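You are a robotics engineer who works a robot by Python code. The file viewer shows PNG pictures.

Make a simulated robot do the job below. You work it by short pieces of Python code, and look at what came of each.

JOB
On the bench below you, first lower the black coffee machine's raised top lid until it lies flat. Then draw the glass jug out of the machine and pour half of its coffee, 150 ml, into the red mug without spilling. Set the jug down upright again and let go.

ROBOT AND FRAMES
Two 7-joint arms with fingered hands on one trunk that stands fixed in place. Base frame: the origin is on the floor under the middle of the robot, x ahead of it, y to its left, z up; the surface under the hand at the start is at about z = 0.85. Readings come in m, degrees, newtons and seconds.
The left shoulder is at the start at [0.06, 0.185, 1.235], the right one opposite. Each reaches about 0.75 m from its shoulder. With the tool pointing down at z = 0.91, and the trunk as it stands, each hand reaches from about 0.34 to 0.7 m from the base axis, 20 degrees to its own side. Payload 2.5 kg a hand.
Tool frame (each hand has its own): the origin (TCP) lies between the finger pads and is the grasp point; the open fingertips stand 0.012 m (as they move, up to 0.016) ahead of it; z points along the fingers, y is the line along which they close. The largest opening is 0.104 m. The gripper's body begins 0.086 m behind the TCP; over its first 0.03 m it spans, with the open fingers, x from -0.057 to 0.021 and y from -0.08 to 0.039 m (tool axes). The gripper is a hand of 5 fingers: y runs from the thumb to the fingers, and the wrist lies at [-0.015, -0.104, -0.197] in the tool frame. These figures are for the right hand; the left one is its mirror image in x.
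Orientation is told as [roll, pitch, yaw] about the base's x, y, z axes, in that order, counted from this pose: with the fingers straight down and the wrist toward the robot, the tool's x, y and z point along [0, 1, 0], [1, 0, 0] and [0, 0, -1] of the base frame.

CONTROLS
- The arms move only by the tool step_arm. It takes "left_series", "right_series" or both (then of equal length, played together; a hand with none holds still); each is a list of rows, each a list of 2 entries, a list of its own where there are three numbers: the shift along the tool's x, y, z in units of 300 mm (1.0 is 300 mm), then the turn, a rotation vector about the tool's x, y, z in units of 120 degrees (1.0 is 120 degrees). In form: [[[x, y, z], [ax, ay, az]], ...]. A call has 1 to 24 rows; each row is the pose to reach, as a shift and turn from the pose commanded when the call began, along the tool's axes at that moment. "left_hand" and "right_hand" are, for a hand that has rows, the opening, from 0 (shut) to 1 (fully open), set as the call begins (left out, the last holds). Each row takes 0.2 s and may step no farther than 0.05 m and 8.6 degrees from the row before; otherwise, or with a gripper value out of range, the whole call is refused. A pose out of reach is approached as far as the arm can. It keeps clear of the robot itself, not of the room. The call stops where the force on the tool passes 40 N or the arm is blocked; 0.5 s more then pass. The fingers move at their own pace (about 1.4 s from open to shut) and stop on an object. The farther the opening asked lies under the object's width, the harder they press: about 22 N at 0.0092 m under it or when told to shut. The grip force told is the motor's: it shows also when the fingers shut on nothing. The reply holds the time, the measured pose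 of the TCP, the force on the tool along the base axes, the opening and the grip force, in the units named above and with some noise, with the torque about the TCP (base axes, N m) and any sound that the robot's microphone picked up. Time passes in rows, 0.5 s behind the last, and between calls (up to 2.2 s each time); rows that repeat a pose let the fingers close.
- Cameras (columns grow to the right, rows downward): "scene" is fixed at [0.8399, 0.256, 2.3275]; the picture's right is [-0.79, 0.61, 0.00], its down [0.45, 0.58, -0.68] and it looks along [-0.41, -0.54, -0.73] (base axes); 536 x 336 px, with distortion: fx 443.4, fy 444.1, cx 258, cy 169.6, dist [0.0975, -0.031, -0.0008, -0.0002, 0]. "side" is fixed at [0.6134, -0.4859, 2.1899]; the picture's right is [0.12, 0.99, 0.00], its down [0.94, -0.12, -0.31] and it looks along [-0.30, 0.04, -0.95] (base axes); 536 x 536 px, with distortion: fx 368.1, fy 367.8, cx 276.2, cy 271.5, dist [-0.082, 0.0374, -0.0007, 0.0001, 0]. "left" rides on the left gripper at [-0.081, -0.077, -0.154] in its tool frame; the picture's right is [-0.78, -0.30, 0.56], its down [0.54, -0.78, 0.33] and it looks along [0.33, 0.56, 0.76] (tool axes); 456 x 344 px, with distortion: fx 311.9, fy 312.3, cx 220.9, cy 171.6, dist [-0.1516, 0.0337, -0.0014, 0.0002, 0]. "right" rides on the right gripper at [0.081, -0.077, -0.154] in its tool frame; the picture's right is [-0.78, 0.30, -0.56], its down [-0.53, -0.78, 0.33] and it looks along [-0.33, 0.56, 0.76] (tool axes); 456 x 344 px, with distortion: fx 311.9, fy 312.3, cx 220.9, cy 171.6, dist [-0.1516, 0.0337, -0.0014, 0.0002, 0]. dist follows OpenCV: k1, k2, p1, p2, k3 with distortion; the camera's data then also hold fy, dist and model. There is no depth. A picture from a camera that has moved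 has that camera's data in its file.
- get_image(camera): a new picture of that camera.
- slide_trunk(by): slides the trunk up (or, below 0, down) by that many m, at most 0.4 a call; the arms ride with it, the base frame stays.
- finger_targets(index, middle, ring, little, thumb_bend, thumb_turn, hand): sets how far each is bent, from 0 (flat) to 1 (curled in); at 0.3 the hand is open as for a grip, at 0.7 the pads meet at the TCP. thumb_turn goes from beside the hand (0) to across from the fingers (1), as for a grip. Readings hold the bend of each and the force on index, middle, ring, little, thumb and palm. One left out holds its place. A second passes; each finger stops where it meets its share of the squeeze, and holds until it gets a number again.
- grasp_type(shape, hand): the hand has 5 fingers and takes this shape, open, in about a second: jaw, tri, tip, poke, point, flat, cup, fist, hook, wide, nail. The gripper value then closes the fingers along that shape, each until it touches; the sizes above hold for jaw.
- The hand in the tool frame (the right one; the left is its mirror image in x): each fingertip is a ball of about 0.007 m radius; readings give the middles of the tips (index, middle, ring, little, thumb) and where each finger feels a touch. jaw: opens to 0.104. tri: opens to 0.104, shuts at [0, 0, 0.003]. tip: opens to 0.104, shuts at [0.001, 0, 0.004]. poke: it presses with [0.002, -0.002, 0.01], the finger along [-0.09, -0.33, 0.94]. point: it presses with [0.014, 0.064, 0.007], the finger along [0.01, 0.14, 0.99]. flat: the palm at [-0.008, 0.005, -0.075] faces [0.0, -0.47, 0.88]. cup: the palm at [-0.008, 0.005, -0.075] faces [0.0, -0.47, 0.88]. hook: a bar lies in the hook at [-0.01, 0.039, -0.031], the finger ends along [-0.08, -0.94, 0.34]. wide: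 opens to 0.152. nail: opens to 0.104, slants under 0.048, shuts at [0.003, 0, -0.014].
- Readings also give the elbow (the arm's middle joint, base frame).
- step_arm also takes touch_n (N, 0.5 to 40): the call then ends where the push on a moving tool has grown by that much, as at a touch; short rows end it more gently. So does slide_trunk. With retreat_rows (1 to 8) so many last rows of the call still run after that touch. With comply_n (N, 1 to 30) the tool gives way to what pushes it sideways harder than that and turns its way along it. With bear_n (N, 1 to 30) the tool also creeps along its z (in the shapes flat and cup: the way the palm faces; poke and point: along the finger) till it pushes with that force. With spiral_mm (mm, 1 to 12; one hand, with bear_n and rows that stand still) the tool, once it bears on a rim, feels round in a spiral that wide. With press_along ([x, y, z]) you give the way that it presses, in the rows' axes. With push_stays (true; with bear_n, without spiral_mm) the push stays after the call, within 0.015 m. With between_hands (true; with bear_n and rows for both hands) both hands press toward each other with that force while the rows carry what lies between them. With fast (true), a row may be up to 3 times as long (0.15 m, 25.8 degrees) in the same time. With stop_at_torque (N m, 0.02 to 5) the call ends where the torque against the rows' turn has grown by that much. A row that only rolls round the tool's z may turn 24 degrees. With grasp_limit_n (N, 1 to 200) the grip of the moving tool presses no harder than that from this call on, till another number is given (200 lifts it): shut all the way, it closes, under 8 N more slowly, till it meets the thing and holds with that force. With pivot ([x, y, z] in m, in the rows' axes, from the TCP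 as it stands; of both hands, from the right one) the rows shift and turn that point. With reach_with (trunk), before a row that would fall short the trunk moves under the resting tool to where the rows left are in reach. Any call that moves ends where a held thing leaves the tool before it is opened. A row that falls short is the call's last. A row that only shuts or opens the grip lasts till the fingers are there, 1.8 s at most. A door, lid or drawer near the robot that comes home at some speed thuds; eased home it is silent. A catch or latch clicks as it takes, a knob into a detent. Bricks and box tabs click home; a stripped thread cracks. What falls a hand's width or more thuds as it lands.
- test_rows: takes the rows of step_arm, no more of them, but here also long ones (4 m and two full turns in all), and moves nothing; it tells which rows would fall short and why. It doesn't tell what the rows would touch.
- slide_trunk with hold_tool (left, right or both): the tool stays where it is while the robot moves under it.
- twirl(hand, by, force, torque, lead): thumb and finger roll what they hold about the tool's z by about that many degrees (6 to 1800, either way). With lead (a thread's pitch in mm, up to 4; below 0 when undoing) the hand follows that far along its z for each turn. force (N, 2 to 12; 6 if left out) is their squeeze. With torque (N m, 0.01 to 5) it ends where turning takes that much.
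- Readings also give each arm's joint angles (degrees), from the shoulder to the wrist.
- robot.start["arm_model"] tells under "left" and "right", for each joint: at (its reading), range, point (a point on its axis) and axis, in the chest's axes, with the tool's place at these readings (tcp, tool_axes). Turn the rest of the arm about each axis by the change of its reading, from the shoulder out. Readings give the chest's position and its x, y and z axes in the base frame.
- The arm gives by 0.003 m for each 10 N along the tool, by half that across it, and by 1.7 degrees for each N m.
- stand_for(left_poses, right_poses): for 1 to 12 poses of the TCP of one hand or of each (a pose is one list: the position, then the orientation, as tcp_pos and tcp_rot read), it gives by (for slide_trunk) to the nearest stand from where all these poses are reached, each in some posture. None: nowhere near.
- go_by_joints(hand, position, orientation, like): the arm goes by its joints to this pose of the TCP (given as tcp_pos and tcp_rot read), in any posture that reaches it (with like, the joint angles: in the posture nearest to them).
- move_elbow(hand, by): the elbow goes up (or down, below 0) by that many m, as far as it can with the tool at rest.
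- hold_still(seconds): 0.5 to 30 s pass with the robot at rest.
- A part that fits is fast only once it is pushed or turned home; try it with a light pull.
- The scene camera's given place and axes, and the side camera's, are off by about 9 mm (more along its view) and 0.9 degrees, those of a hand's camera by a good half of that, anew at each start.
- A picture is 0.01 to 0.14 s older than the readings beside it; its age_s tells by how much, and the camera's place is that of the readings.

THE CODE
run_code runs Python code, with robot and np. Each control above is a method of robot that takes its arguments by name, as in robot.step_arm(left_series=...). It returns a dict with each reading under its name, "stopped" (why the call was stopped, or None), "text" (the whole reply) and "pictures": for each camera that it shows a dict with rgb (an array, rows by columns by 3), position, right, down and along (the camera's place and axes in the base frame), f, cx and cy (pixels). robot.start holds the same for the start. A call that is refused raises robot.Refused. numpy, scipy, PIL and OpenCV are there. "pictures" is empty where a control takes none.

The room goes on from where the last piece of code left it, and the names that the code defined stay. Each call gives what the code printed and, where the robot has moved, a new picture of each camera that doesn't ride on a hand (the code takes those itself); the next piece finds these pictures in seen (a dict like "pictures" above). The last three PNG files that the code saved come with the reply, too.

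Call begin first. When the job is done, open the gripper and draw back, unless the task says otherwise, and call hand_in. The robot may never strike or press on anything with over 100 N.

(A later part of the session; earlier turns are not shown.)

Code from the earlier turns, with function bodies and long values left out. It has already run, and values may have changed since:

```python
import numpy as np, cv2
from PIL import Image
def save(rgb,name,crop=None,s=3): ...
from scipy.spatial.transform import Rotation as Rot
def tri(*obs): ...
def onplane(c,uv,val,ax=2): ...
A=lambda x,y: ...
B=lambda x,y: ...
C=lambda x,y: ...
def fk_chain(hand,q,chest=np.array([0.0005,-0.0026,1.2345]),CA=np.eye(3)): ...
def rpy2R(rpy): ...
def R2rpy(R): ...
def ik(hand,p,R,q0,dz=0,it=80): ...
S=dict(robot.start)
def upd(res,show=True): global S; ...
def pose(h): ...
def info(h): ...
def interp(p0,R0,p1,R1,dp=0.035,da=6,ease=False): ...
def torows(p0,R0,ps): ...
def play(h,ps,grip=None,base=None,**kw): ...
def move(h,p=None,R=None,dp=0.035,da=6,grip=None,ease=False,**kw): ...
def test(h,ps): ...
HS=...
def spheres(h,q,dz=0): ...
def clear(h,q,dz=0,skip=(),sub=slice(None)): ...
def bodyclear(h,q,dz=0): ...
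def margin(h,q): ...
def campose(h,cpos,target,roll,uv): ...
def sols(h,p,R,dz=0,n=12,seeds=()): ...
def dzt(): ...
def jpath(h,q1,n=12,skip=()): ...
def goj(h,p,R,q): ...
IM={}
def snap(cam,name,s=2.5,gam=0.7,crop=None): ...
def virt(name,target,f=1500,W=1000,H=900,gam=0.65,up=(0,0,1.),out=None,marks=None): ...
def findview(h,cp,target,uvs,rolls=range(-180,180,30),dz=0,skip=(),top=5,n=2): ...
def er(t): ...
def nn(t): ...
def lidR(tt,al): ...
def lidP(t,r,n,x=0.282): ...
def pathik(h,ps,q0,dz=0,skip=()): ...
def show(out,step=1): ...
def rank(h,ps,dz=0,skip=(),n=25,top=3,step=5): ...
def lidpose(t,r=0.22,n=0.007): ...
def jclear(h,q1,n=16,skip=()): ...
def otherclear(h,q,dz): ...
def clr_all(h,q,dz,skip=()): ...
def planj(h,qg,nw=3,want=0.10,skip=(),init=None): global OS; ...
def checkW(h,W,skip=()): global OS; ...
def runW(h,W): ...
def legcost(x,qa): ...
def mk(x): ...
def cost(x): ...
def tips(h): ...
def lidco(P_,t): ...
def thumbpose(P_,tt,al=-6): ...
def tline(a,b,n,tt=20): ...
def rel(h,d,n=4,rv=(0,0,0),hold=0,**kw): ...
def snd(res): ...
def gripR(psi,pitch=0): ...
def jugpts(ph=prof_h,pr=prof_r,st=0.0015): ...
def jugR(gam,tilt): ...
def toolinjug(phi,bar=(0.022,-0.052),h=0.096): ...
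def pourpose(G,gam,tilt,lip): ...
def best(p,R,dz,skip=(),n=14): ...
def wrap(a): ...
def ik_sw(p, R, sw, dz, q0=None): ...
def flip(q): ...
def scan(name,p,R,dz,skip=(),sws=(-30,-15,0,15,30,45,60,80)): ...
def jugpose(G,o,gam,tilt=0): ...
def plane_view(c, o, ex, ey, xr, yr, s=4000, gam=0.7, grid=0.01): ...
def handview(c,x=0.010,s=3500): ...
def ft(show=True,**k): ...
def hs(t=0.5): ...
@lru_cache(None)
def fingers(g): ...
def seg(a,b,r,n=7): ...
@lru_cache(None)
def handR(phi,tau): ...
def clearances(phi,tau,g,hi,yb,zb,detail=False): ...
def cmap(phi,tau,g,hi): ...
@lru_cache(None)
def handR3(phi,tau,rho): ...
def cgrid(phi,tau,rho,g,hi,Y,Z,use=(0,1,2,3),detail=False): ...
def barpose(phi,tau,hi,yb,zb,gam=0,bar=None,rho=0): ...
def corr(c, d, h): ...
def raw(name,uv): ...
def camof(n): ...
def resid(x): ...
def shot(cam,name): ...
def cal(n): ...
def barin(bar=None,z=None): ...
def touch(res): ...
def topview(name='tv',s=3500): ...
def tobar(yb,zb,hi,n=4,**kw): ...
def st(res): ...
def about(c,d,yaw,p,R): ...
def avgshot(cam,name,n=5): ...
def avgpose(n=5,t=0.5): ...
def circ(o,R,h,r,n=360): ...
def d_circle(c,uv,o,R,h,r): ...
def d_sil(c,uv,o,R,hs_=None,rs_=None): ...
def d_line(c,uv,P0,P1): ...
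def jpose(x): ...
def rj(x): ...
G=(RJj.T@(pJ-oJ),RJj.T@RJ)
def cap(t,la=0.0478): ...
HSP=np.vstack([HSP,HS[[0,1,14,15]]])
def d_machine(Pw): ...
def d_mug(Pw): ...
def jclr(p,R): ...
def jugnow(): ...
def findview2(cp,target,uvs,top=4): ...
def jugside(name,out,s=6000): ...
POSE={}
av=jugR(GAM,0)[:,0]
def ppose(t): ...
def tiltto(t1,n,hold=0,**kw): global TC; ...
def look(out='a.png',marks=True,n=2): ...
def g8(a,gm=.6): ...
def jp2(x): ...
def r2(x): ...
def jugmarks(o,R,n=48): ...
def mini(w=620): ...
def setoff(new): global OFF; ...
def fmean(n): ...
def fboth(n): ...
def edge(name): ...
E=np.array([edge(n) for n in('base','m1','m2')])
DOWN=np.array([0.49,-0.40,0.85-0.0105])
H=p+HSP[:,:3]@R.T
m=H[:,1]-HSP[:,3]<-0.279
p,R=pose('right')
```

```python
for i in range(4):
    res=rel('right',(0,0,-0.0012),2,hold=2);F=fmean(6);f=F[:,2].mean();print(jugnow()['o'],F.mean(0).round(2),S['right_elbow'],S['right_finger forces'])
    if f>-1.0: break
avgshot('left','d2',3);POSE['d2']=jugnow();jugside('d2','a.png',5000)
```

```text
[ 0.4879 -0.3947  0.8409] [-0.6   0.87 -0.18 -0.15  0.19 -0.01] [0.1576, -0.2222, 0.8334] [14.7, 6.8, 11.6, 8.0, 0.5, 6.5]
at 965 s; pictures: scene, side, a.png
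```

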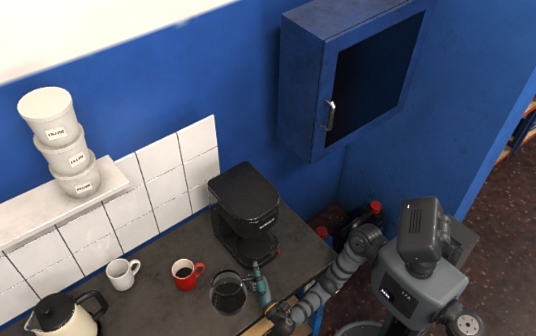

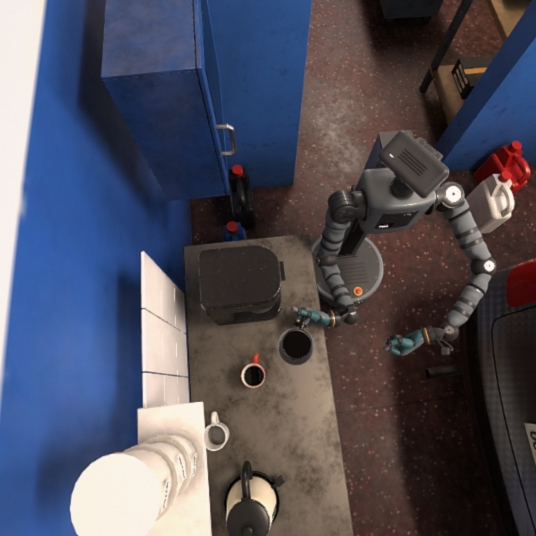

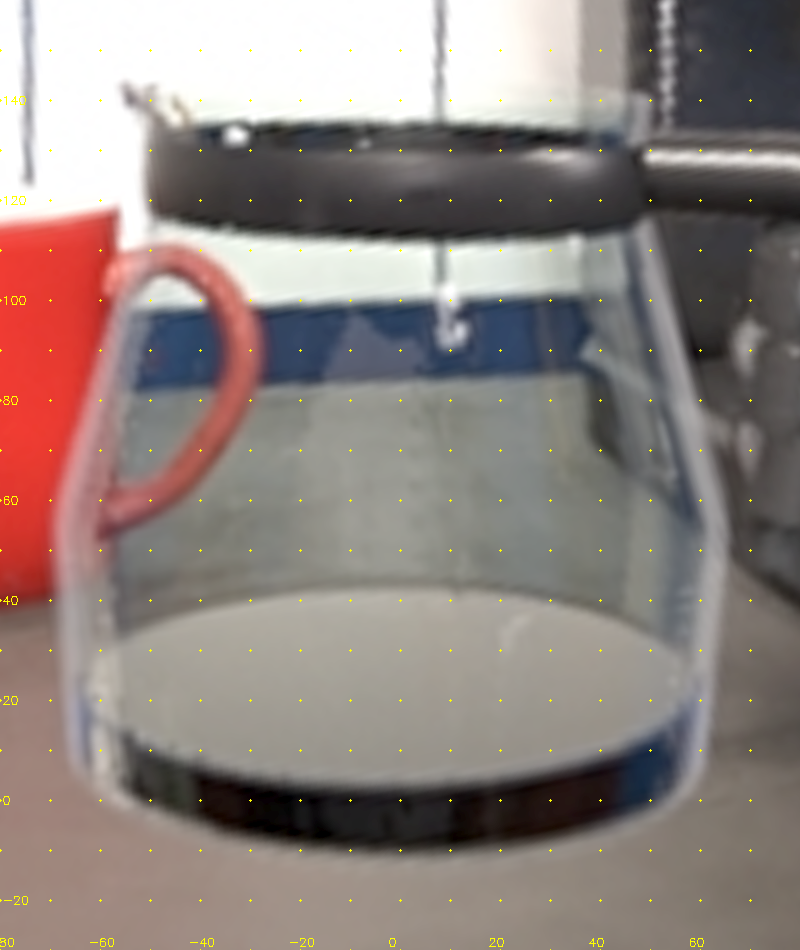

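```python
ims=[]
for g in(0.15,0.3,0.5):
    res=rel('right',(0,0,0),4,grip=g);print(g,[l for l in res['text'].split('\n') if 'sound' in l.lower()]);st(res)
    shot('left','d3');ims.append(virt('d3',[0.46,-0.39,0.92],1200,540,480,out='a',gam=.7)['rgb'])
shot('side','sdd');b=virt('sdd',[0.44,-0.39,0.92],2400,540,480,up=(-1,0,0),out='a',gam=.7)['rgb']
save(np.vstack([np.hstack(ims[:2]),np.hstack([ims[2],b])]),'a.png',None,1.2)
```

```text
0.15 []
  w 0.0062 gf 0.0 ff [5.5, 0.1, 0.0, 2.1, 0.0, 4.7] F [1.3, 0.1, -2.8] T [-0.03, 0.16, 0.0] [[7, 3, -47], [-9, 4, -45], [-27, 0, -49], [-44, -2, -58], [49, 49, -42]] ['right_touch: [[0.0101, 0.0053, -0.05], -, -, [-0.0477, 0.0143, -0.0725], -]']
0.3 []
  w 0.0123 gf 0.2 ff [0.4, 0.1, 0.0, 0.1, 0.0, 0.9] F [-0.8, 0.0, -0.6] T [0.04, 0.08, 0.0] [[8, 9, -41], [-10, 7, -36], [-27, 4, -43], [-44, 1, -53], [49, 49, -42]] []
0.5 []
  w 0.0198 gf 0.1 ff [0.0, 0.0, 0.0, 0.0, 0.0, 1.0] F [-1.2, 0.3, -0.9] T [0.02, 0.04, 0.04] [[7, 11, -34], [-10, 12, -28], [-27, 8, -34], [-44, 4, -45], [49, 49, -42]] []
at 969 s; pictures: scene, side, a.png
```

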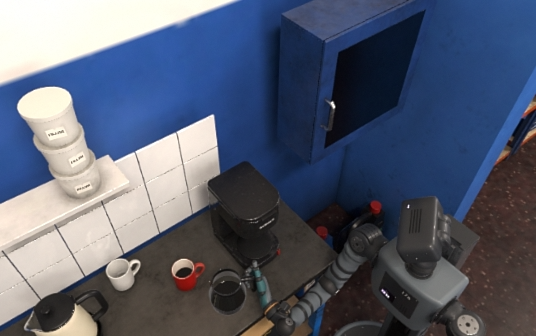

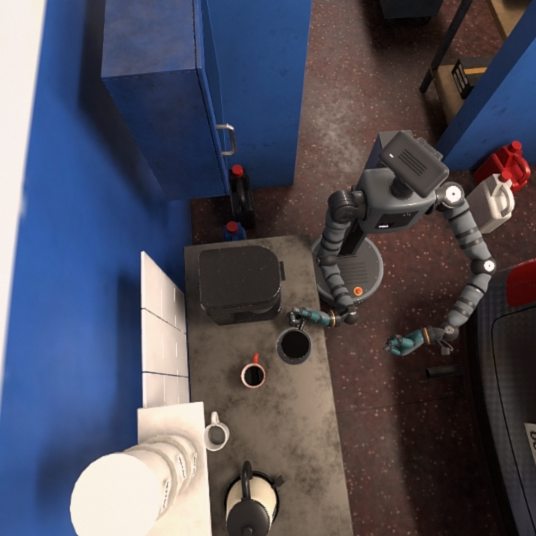

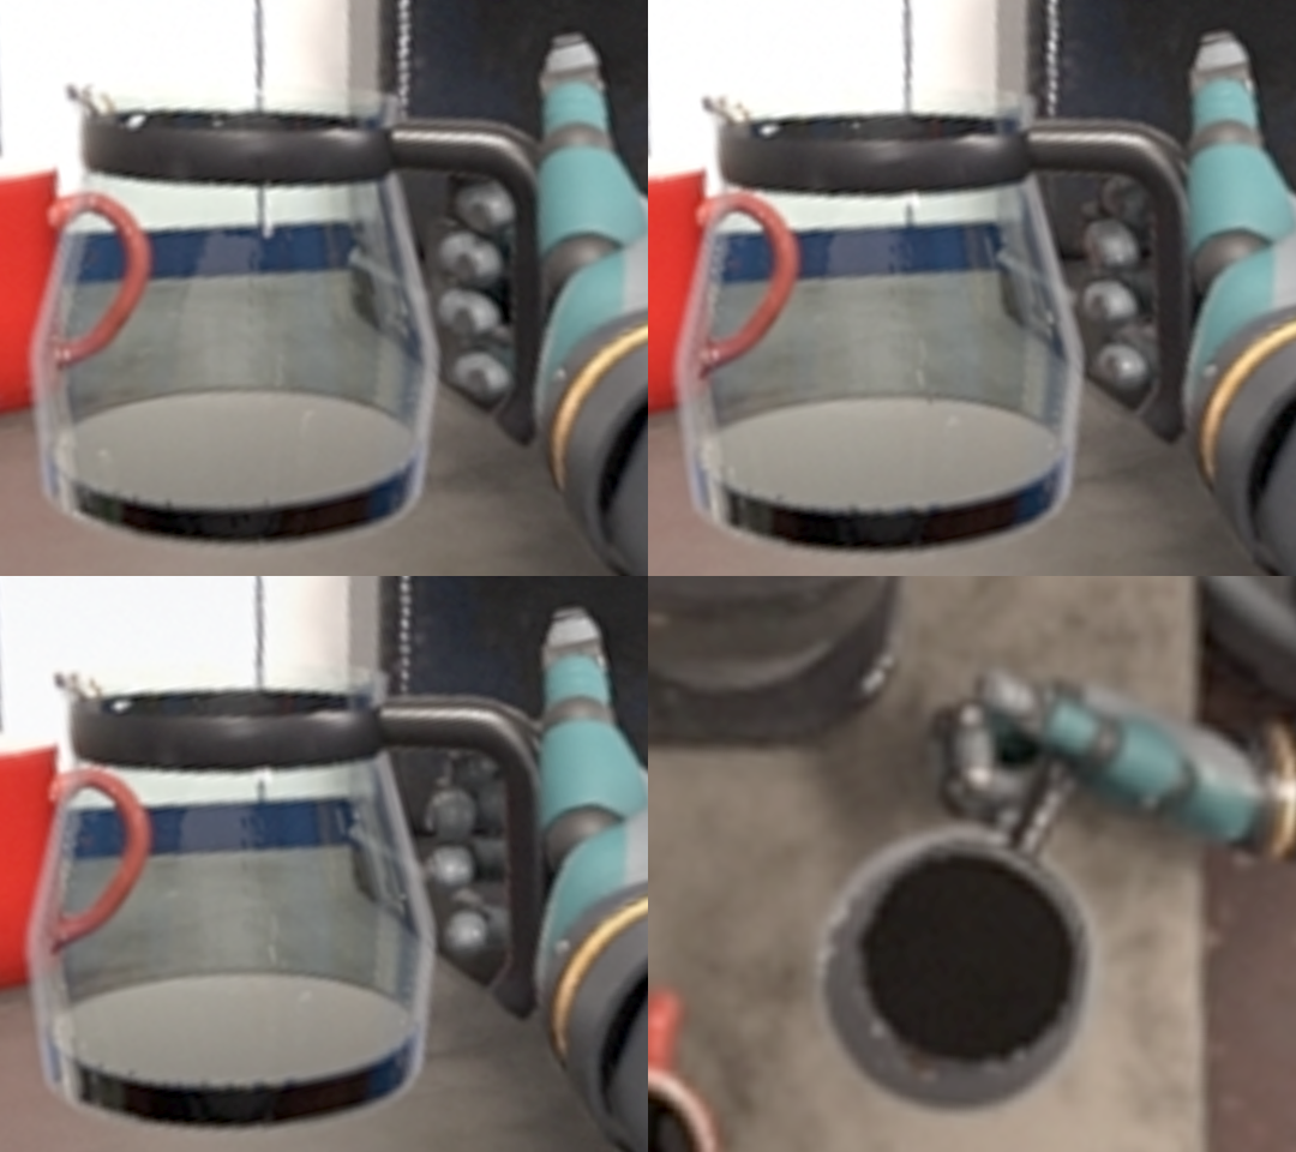

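```python
res=rel('right',-0.004*av,3,grip=0.75);st(res)
res=rel('right',-0.003*av,4,grip=1.0);st(res)
for i in range(3):
    res=rel('right',-0.016*av+[0,0,0.002],4,touch_n=3);st(res);print(S['right_elbow'],S['right_joint angles'])
    if res.get('stopped') or max(S['right_finger forces'])>0.5: break
shot('left','d3');a=virt('d3',[0.44,-0.39,0.92],1200,700,600,out='a',gam=.7)['rgb']
shot('side','sdd');b=virt('sdd',[0.42,-0.39,0.92],2400,700,600,up=(-1,0,0),out='a',gam=.7)['rgb']
save(np.hstack([a,b]),'a.png',None,1)
```

```text
w 0.0297 gf 0.1 ff [0.1, 0.0, 0.0, 0.0, 0.0, 0.1] F [0.3, 0.1, 0.4] T [0.0, 0.04, 0.0] [[8, 20, -24], [-10, 22, -19], [-27, 19, -24], [-44, 11, -37], [49, 49, -42]] []
  w 0.0401 gf 0.0 ff [0.1, 0.0, 0.0, 0.0, 0.0, 0.1] F [-1.5, 0.6, 0.4] T [0.01, -0.01, -0.01] [[8, 33, -17], [-9, 37, -11], [-28, 32, -16], [-46, 20, -29], [49, 49, -42]] []
  w 0.0401 gf 0.1 ff [0.0, 0.0, 0.1, 0.0, 0.1, 0.0] F [0.1, 1.0, -0.3] T [0.02, -0.01, -0.03] [[8, 33, -17], [-9, 37, -11], [-28, 32, -16], [-46, 20, -29], [49, 49, -42]] []
[0.1404, -0.2196, 0.8258] [13.2, 8.0, -10.2, 100.1, -91.2, -96.7, 162.6]
  w 0.0401 gf 0.0 ff [0.1, 0.0, 0.1, 0.0, 0.0, 0.0] F [-0.3, -0.1, 0.7] T [-0.02, -0.02, 0.01] [[8, 33, -17], [-9, 37, -11], [-28, 32, -16], [-46, 20, -29], [49, 49, -42]] []
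[0.1304, -0.2193, 0.8248] [10.5, 7.8, -10.8, 103.9, -92.2, -97.4, 161.4]
  w 0.0401 gf 0.1 ff [0.0, 0.1, 0.0, 0.1, 0.1, 0.0] F [0.1, -0.3, -0.2] T [0.0, 0.0, 0.02] [[8, 33, -17], [-9, 37, -11], [-28, 32, -16], [-46, 20, -29], [49, 49, -42]] []
[0.1188, -0.2174, 0.8202] [8.2, 7.3, -11.7, 107.3, -93.7, -98.3, 160.0]
at 975 s; pictures: scene, side, a.png
```

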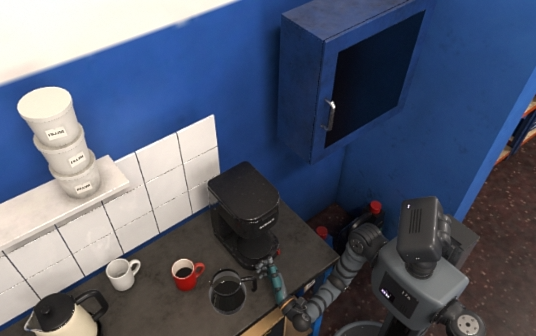

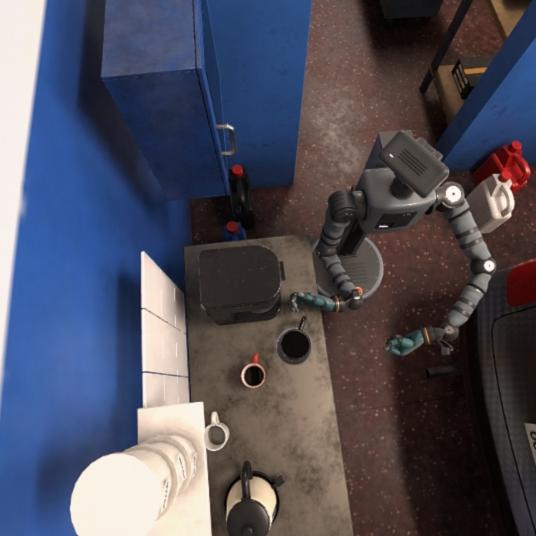

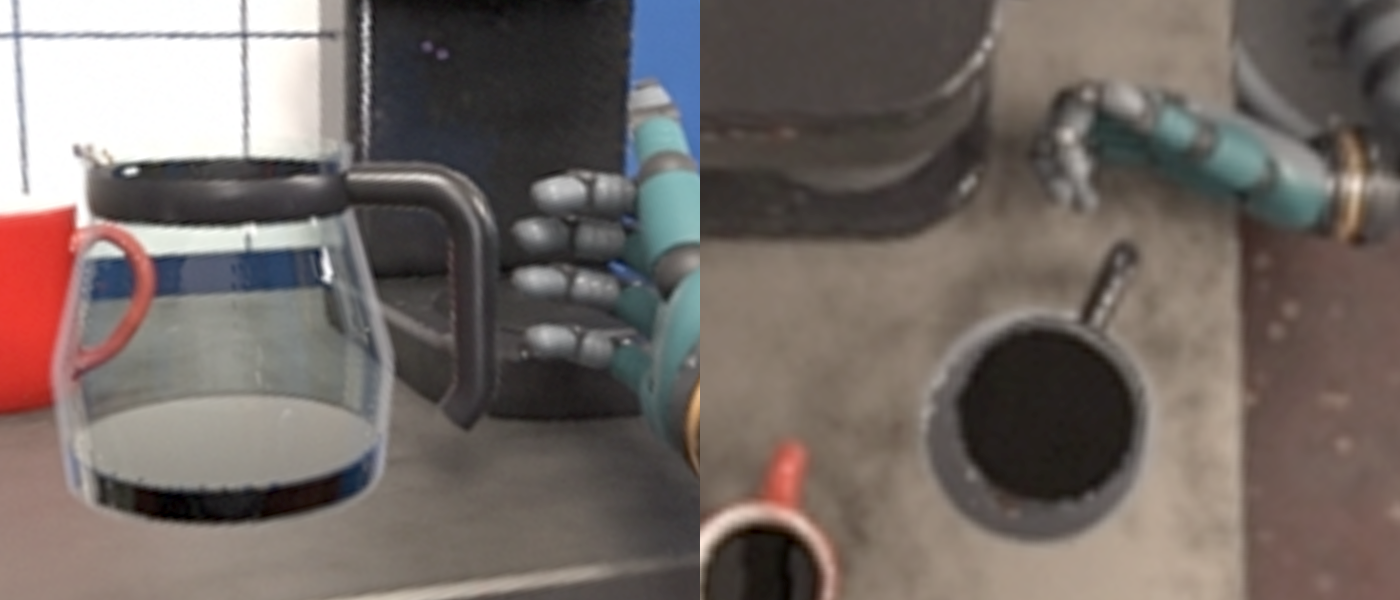

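```python
res=rel('right',(-0.003,0.014,0.02),5,touch_n=4);st(res)
upd(robot.slide_trunk(by=0.15,touch_n=5));info('right')
p,R=pose('right');tgt=(p+[0.05,0.07,0.04],Rot.from_euler('z',18,degrees=True).as_matrix()@R)
OS=spheres('left',S['left_joint angles'],dzt());o=pathik('right',interp(p,R,*tgt),S['right_joint angles'],dzt())
print([np.round(clr_all('right',a[0],dzt()),3) for a in o],test('right',[tgt]))
if min(clr_all('right',a[0],dzt())[2] for a in o)>0.02: move('right',*tgt,dp=0.015);info('right')
snap('left','fin',2)
```

```text
w 0.0401 gf 0.0 ff [0.0, 0.0, 0.0, 0.0, 0.0, 0.0] F [-0.6, 0.4, 0.2] T [0.01, -0.03, 0.0] [[8, 33, -17], [-9, 37, -11], [-28, 32, -16], [-46, 20, -29], [49, 49, -42]] []
right t 986.5 p [0.3924, -0.3594, 1.1254] rot [100.1, -1.0, -141.1] F [-1.0, -0.1, 0.2] T [0.0, -0.02, 0.01] w 0.0401 gf 0.1 
  q [9.8, 6.4, -13.7, 110.9, -95.6, -99.3, 154.6] elb [0.1288, -0.2097, 0.9685] chest [0.0052, -0.0008, 1.2317] ff [0.0, 0.1, 0.0, 0.0, 0.1, 0.0] bend [0.59, 0.53, 0.58, 0.68, 0.76, 0.13]
[array([0.033, 0.018, 0.069]), array([0.054, 0.016, 0.065]), array([0.076, 0.013, 0.064]), array([0.097, 0.011, 0.064])] every row is in reach
right fingertips at the last pose, as now bent (base frame): [[0.409, -0.307, 1.171], [0.415, -0.316, 1.154], [0.415, -0.31, 1.135], [0.412, -0.296, 1.115], [0.373, -0.302, 1.207]]
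right t 988.9 p [0.4422, -0.2894, 1.1662] rot [100.4, -0.8, -123.2] F [0.1, -1.2, 0.4] T [-0.02, 0.02, 0.01] w 0.0401 gf 0.1 
  q [15.1, 6.1, -24.5, 116.3, -89.8, -94.0, 147.6] elb [0.149, -0.2038, 0.9797] chest [0.0046, -0.0, 1.2332] ff [0.1, 0.0, 0.1, 0.0, 0.0, 0.0] bend [0.59, 0.53, 0.58, 0.68, 0.76, 0.13]
at 989 s; pictures: scene, side, fin.png
```

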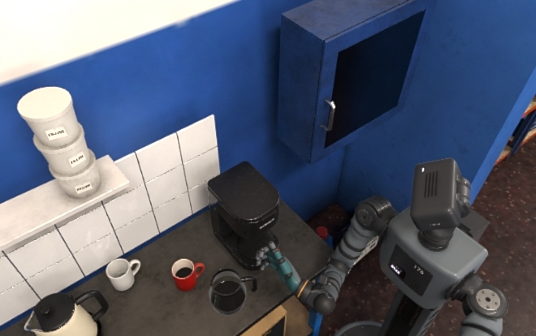

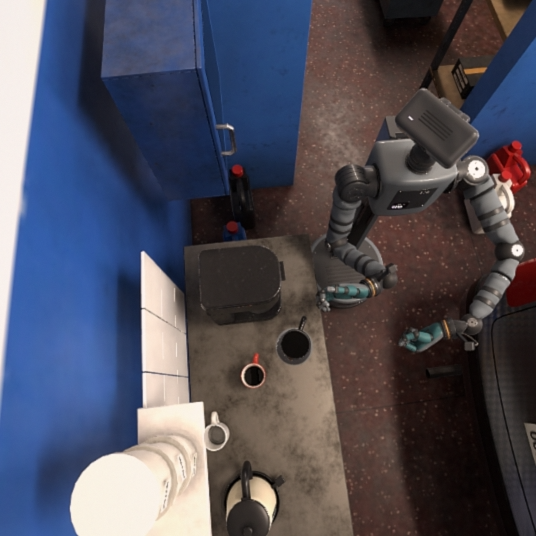

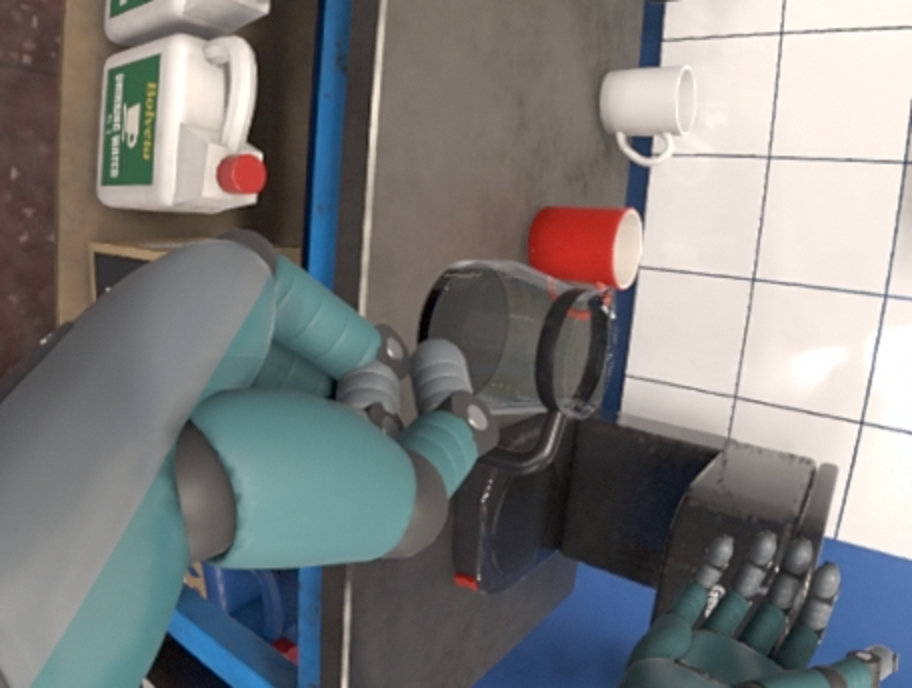

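```python
avgshot('left','f1',5);virt('f1',[0.33,-0.55,1.14],3000,900,500,out='a',gam=.7)
a=np.array(Image.open('a.png'))
sw=[0.2308,-0.4286,0.8665]
b=np.hstack([virt('f1',sw,5000,300,300,out='a')['rgb'],virt('l2c',sw,2700,300,300,out='a')['rgb'],virt('l1',sw,3200,300,300,out='a')['rgb']])
save(np.vstack([a,b]),'a.png',None,1.2)
upd(robot.grasp_type(shape='jaw',hand='right'));upd(robot.grasp_type(shape='jaw',hand='left'));upd(robot.hold_still(seconds=3))
print(S['right_grip_width'],S['left_grip_width'],S['right_finger forces'],S['left_finger forces'])
avgshot('side','sdf',6);avgshot('scene','scf',6)
pv=lambda n:plane_view(IM[n],[0,0,0.85],[0,1,0],[-1,0,0],(-0.78,-0.26),(-0.80,-0.10),1100,gam=.8,grid=0)[0]
save(np.hstack([pv('sd0c'),pv('sdf')]),'b.png',None,1.2)
save(np.hstack([virt(n,[0.43,-0.5,0.95],2200,800,650,out='c',gam=.65)['rgb'] for n in('sc0c','scf')]),'c.png',None,1)
```

```text
0.0977 0.0973 [0.0, 0.0, 0.1, 0.0, 0.1, 0.0] [0.1, 0.0, 0.1, 0.0, 0.1, 0.0]
at 1001 s; pictures: scene, side, a.png, b.png, c.png
```

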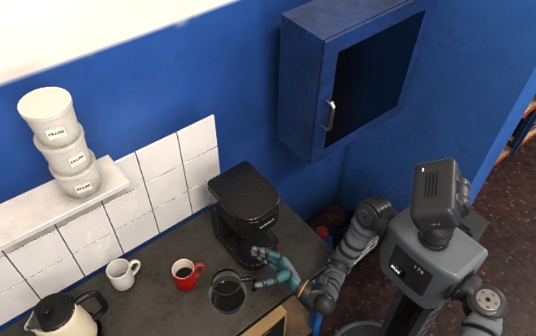

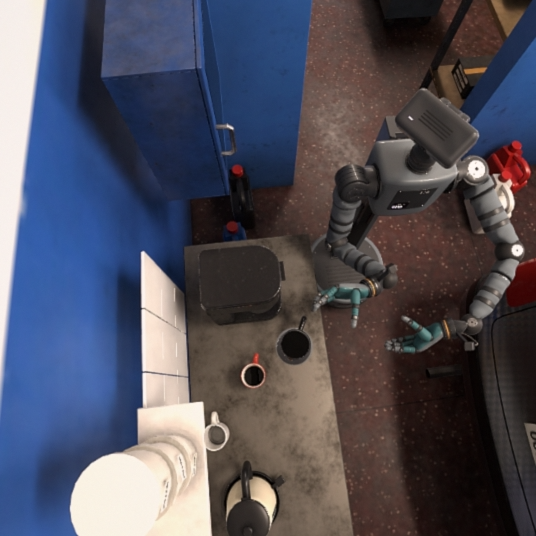

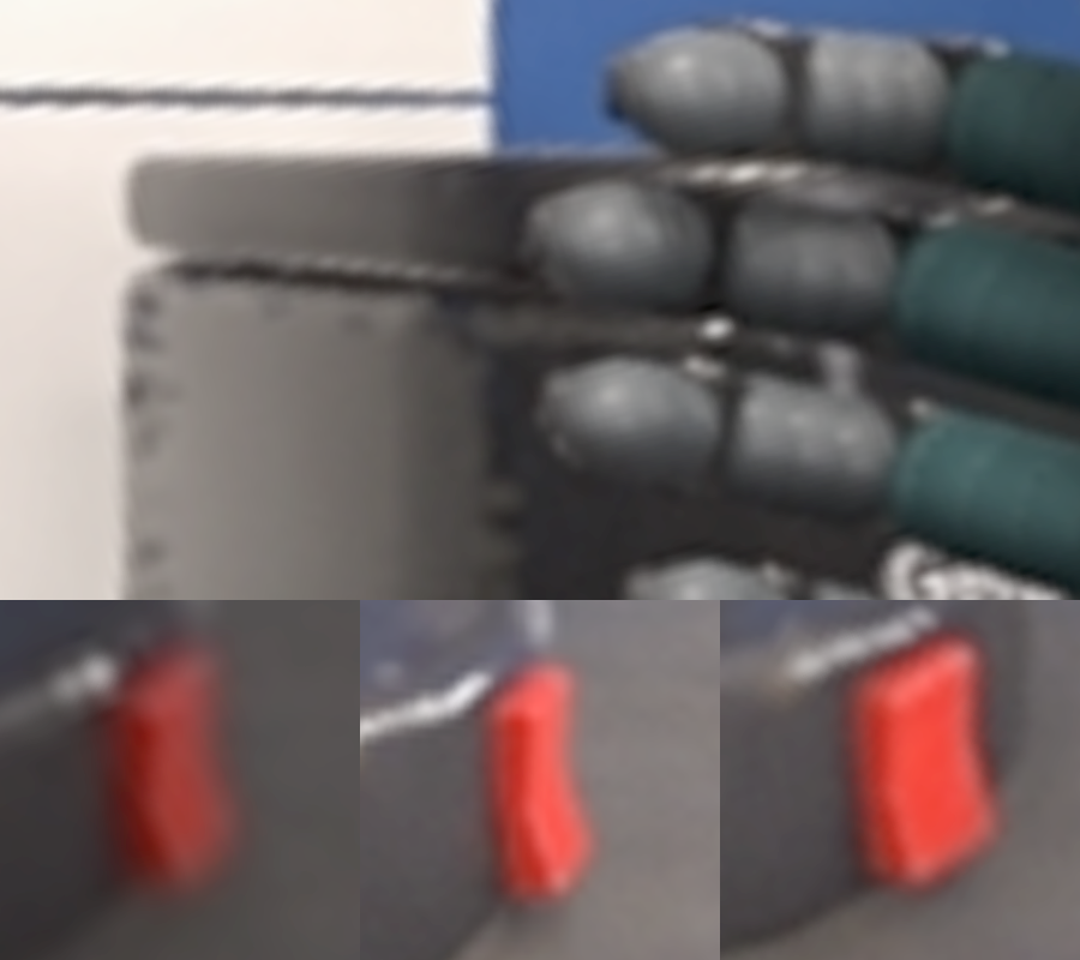

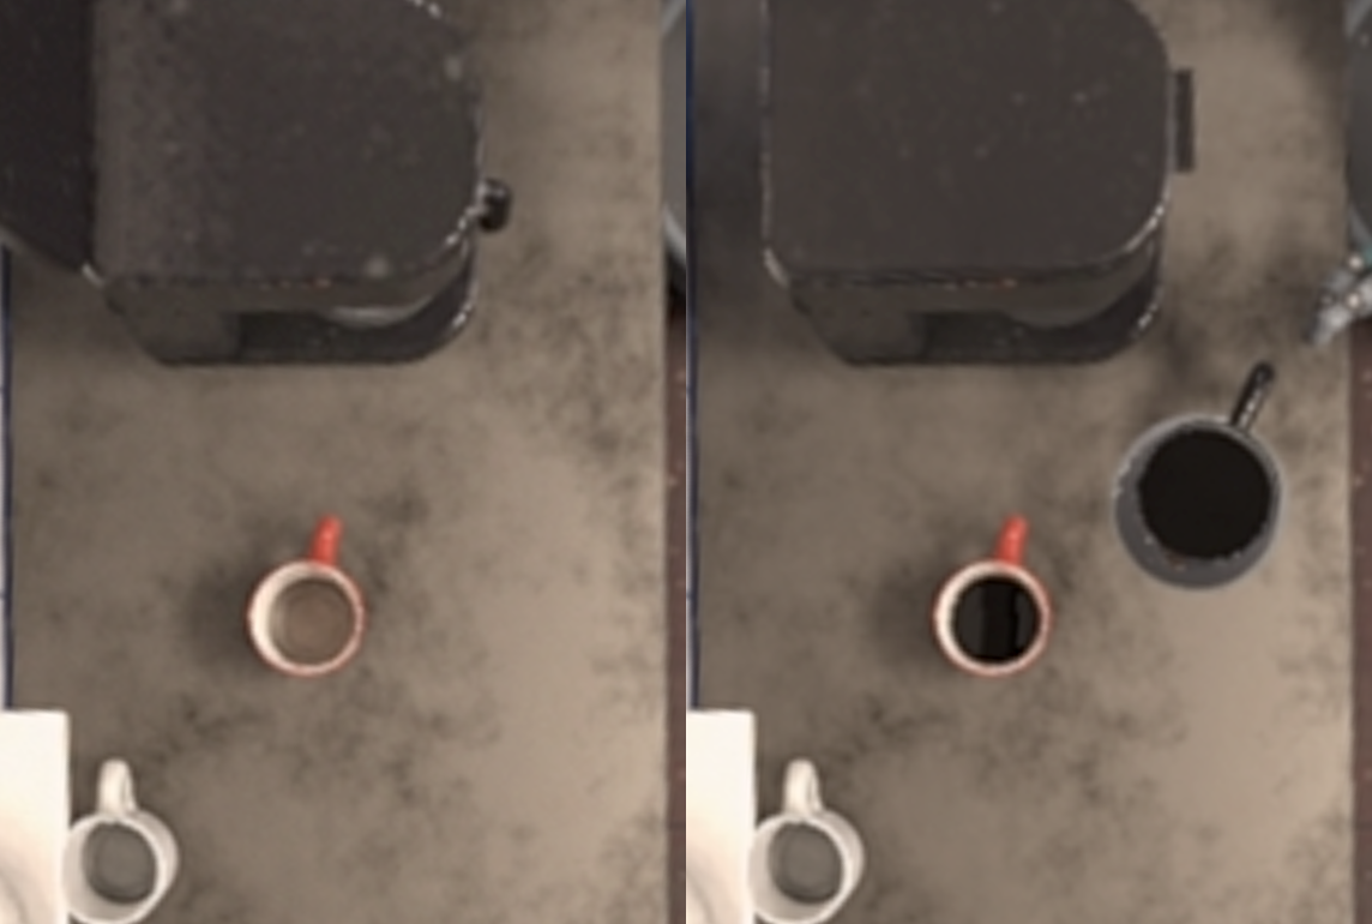

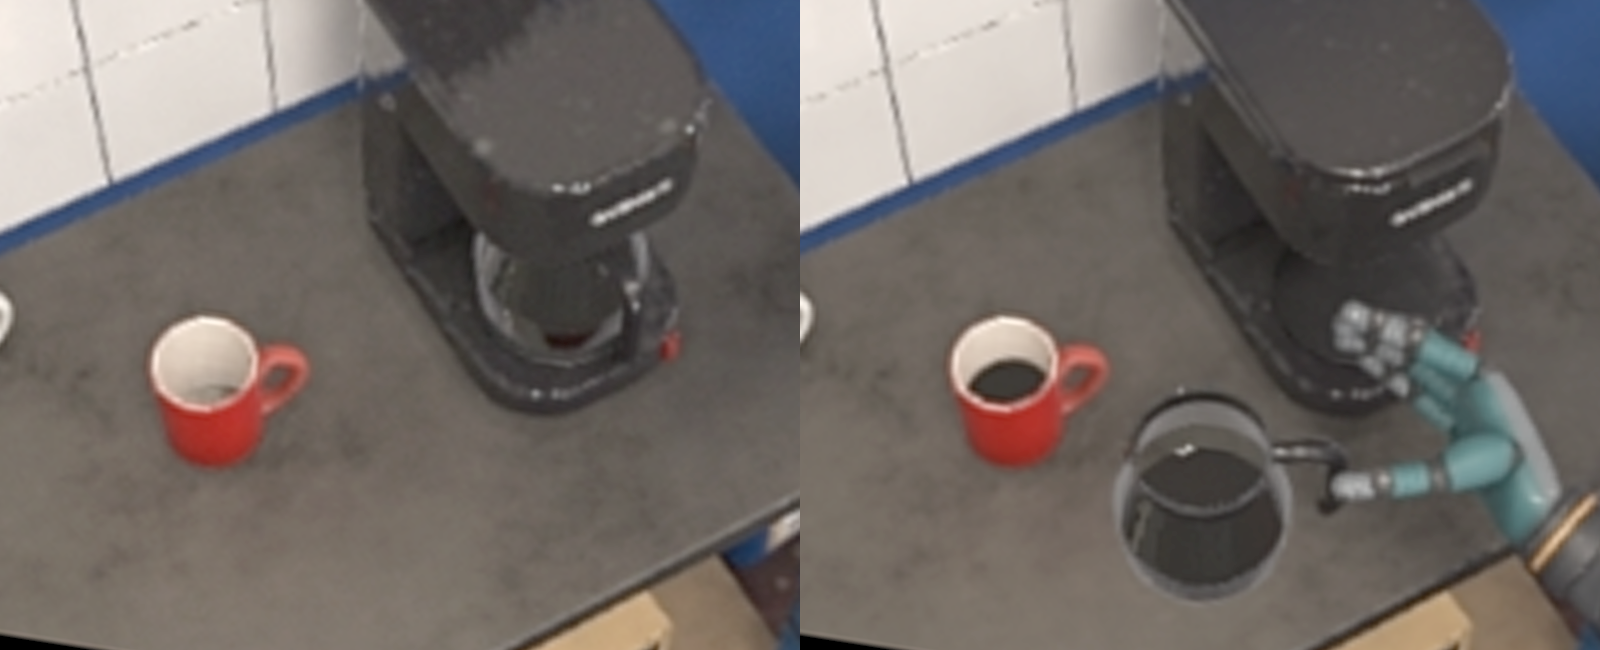

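Request:
hand_in()

```text
Handed in.
```

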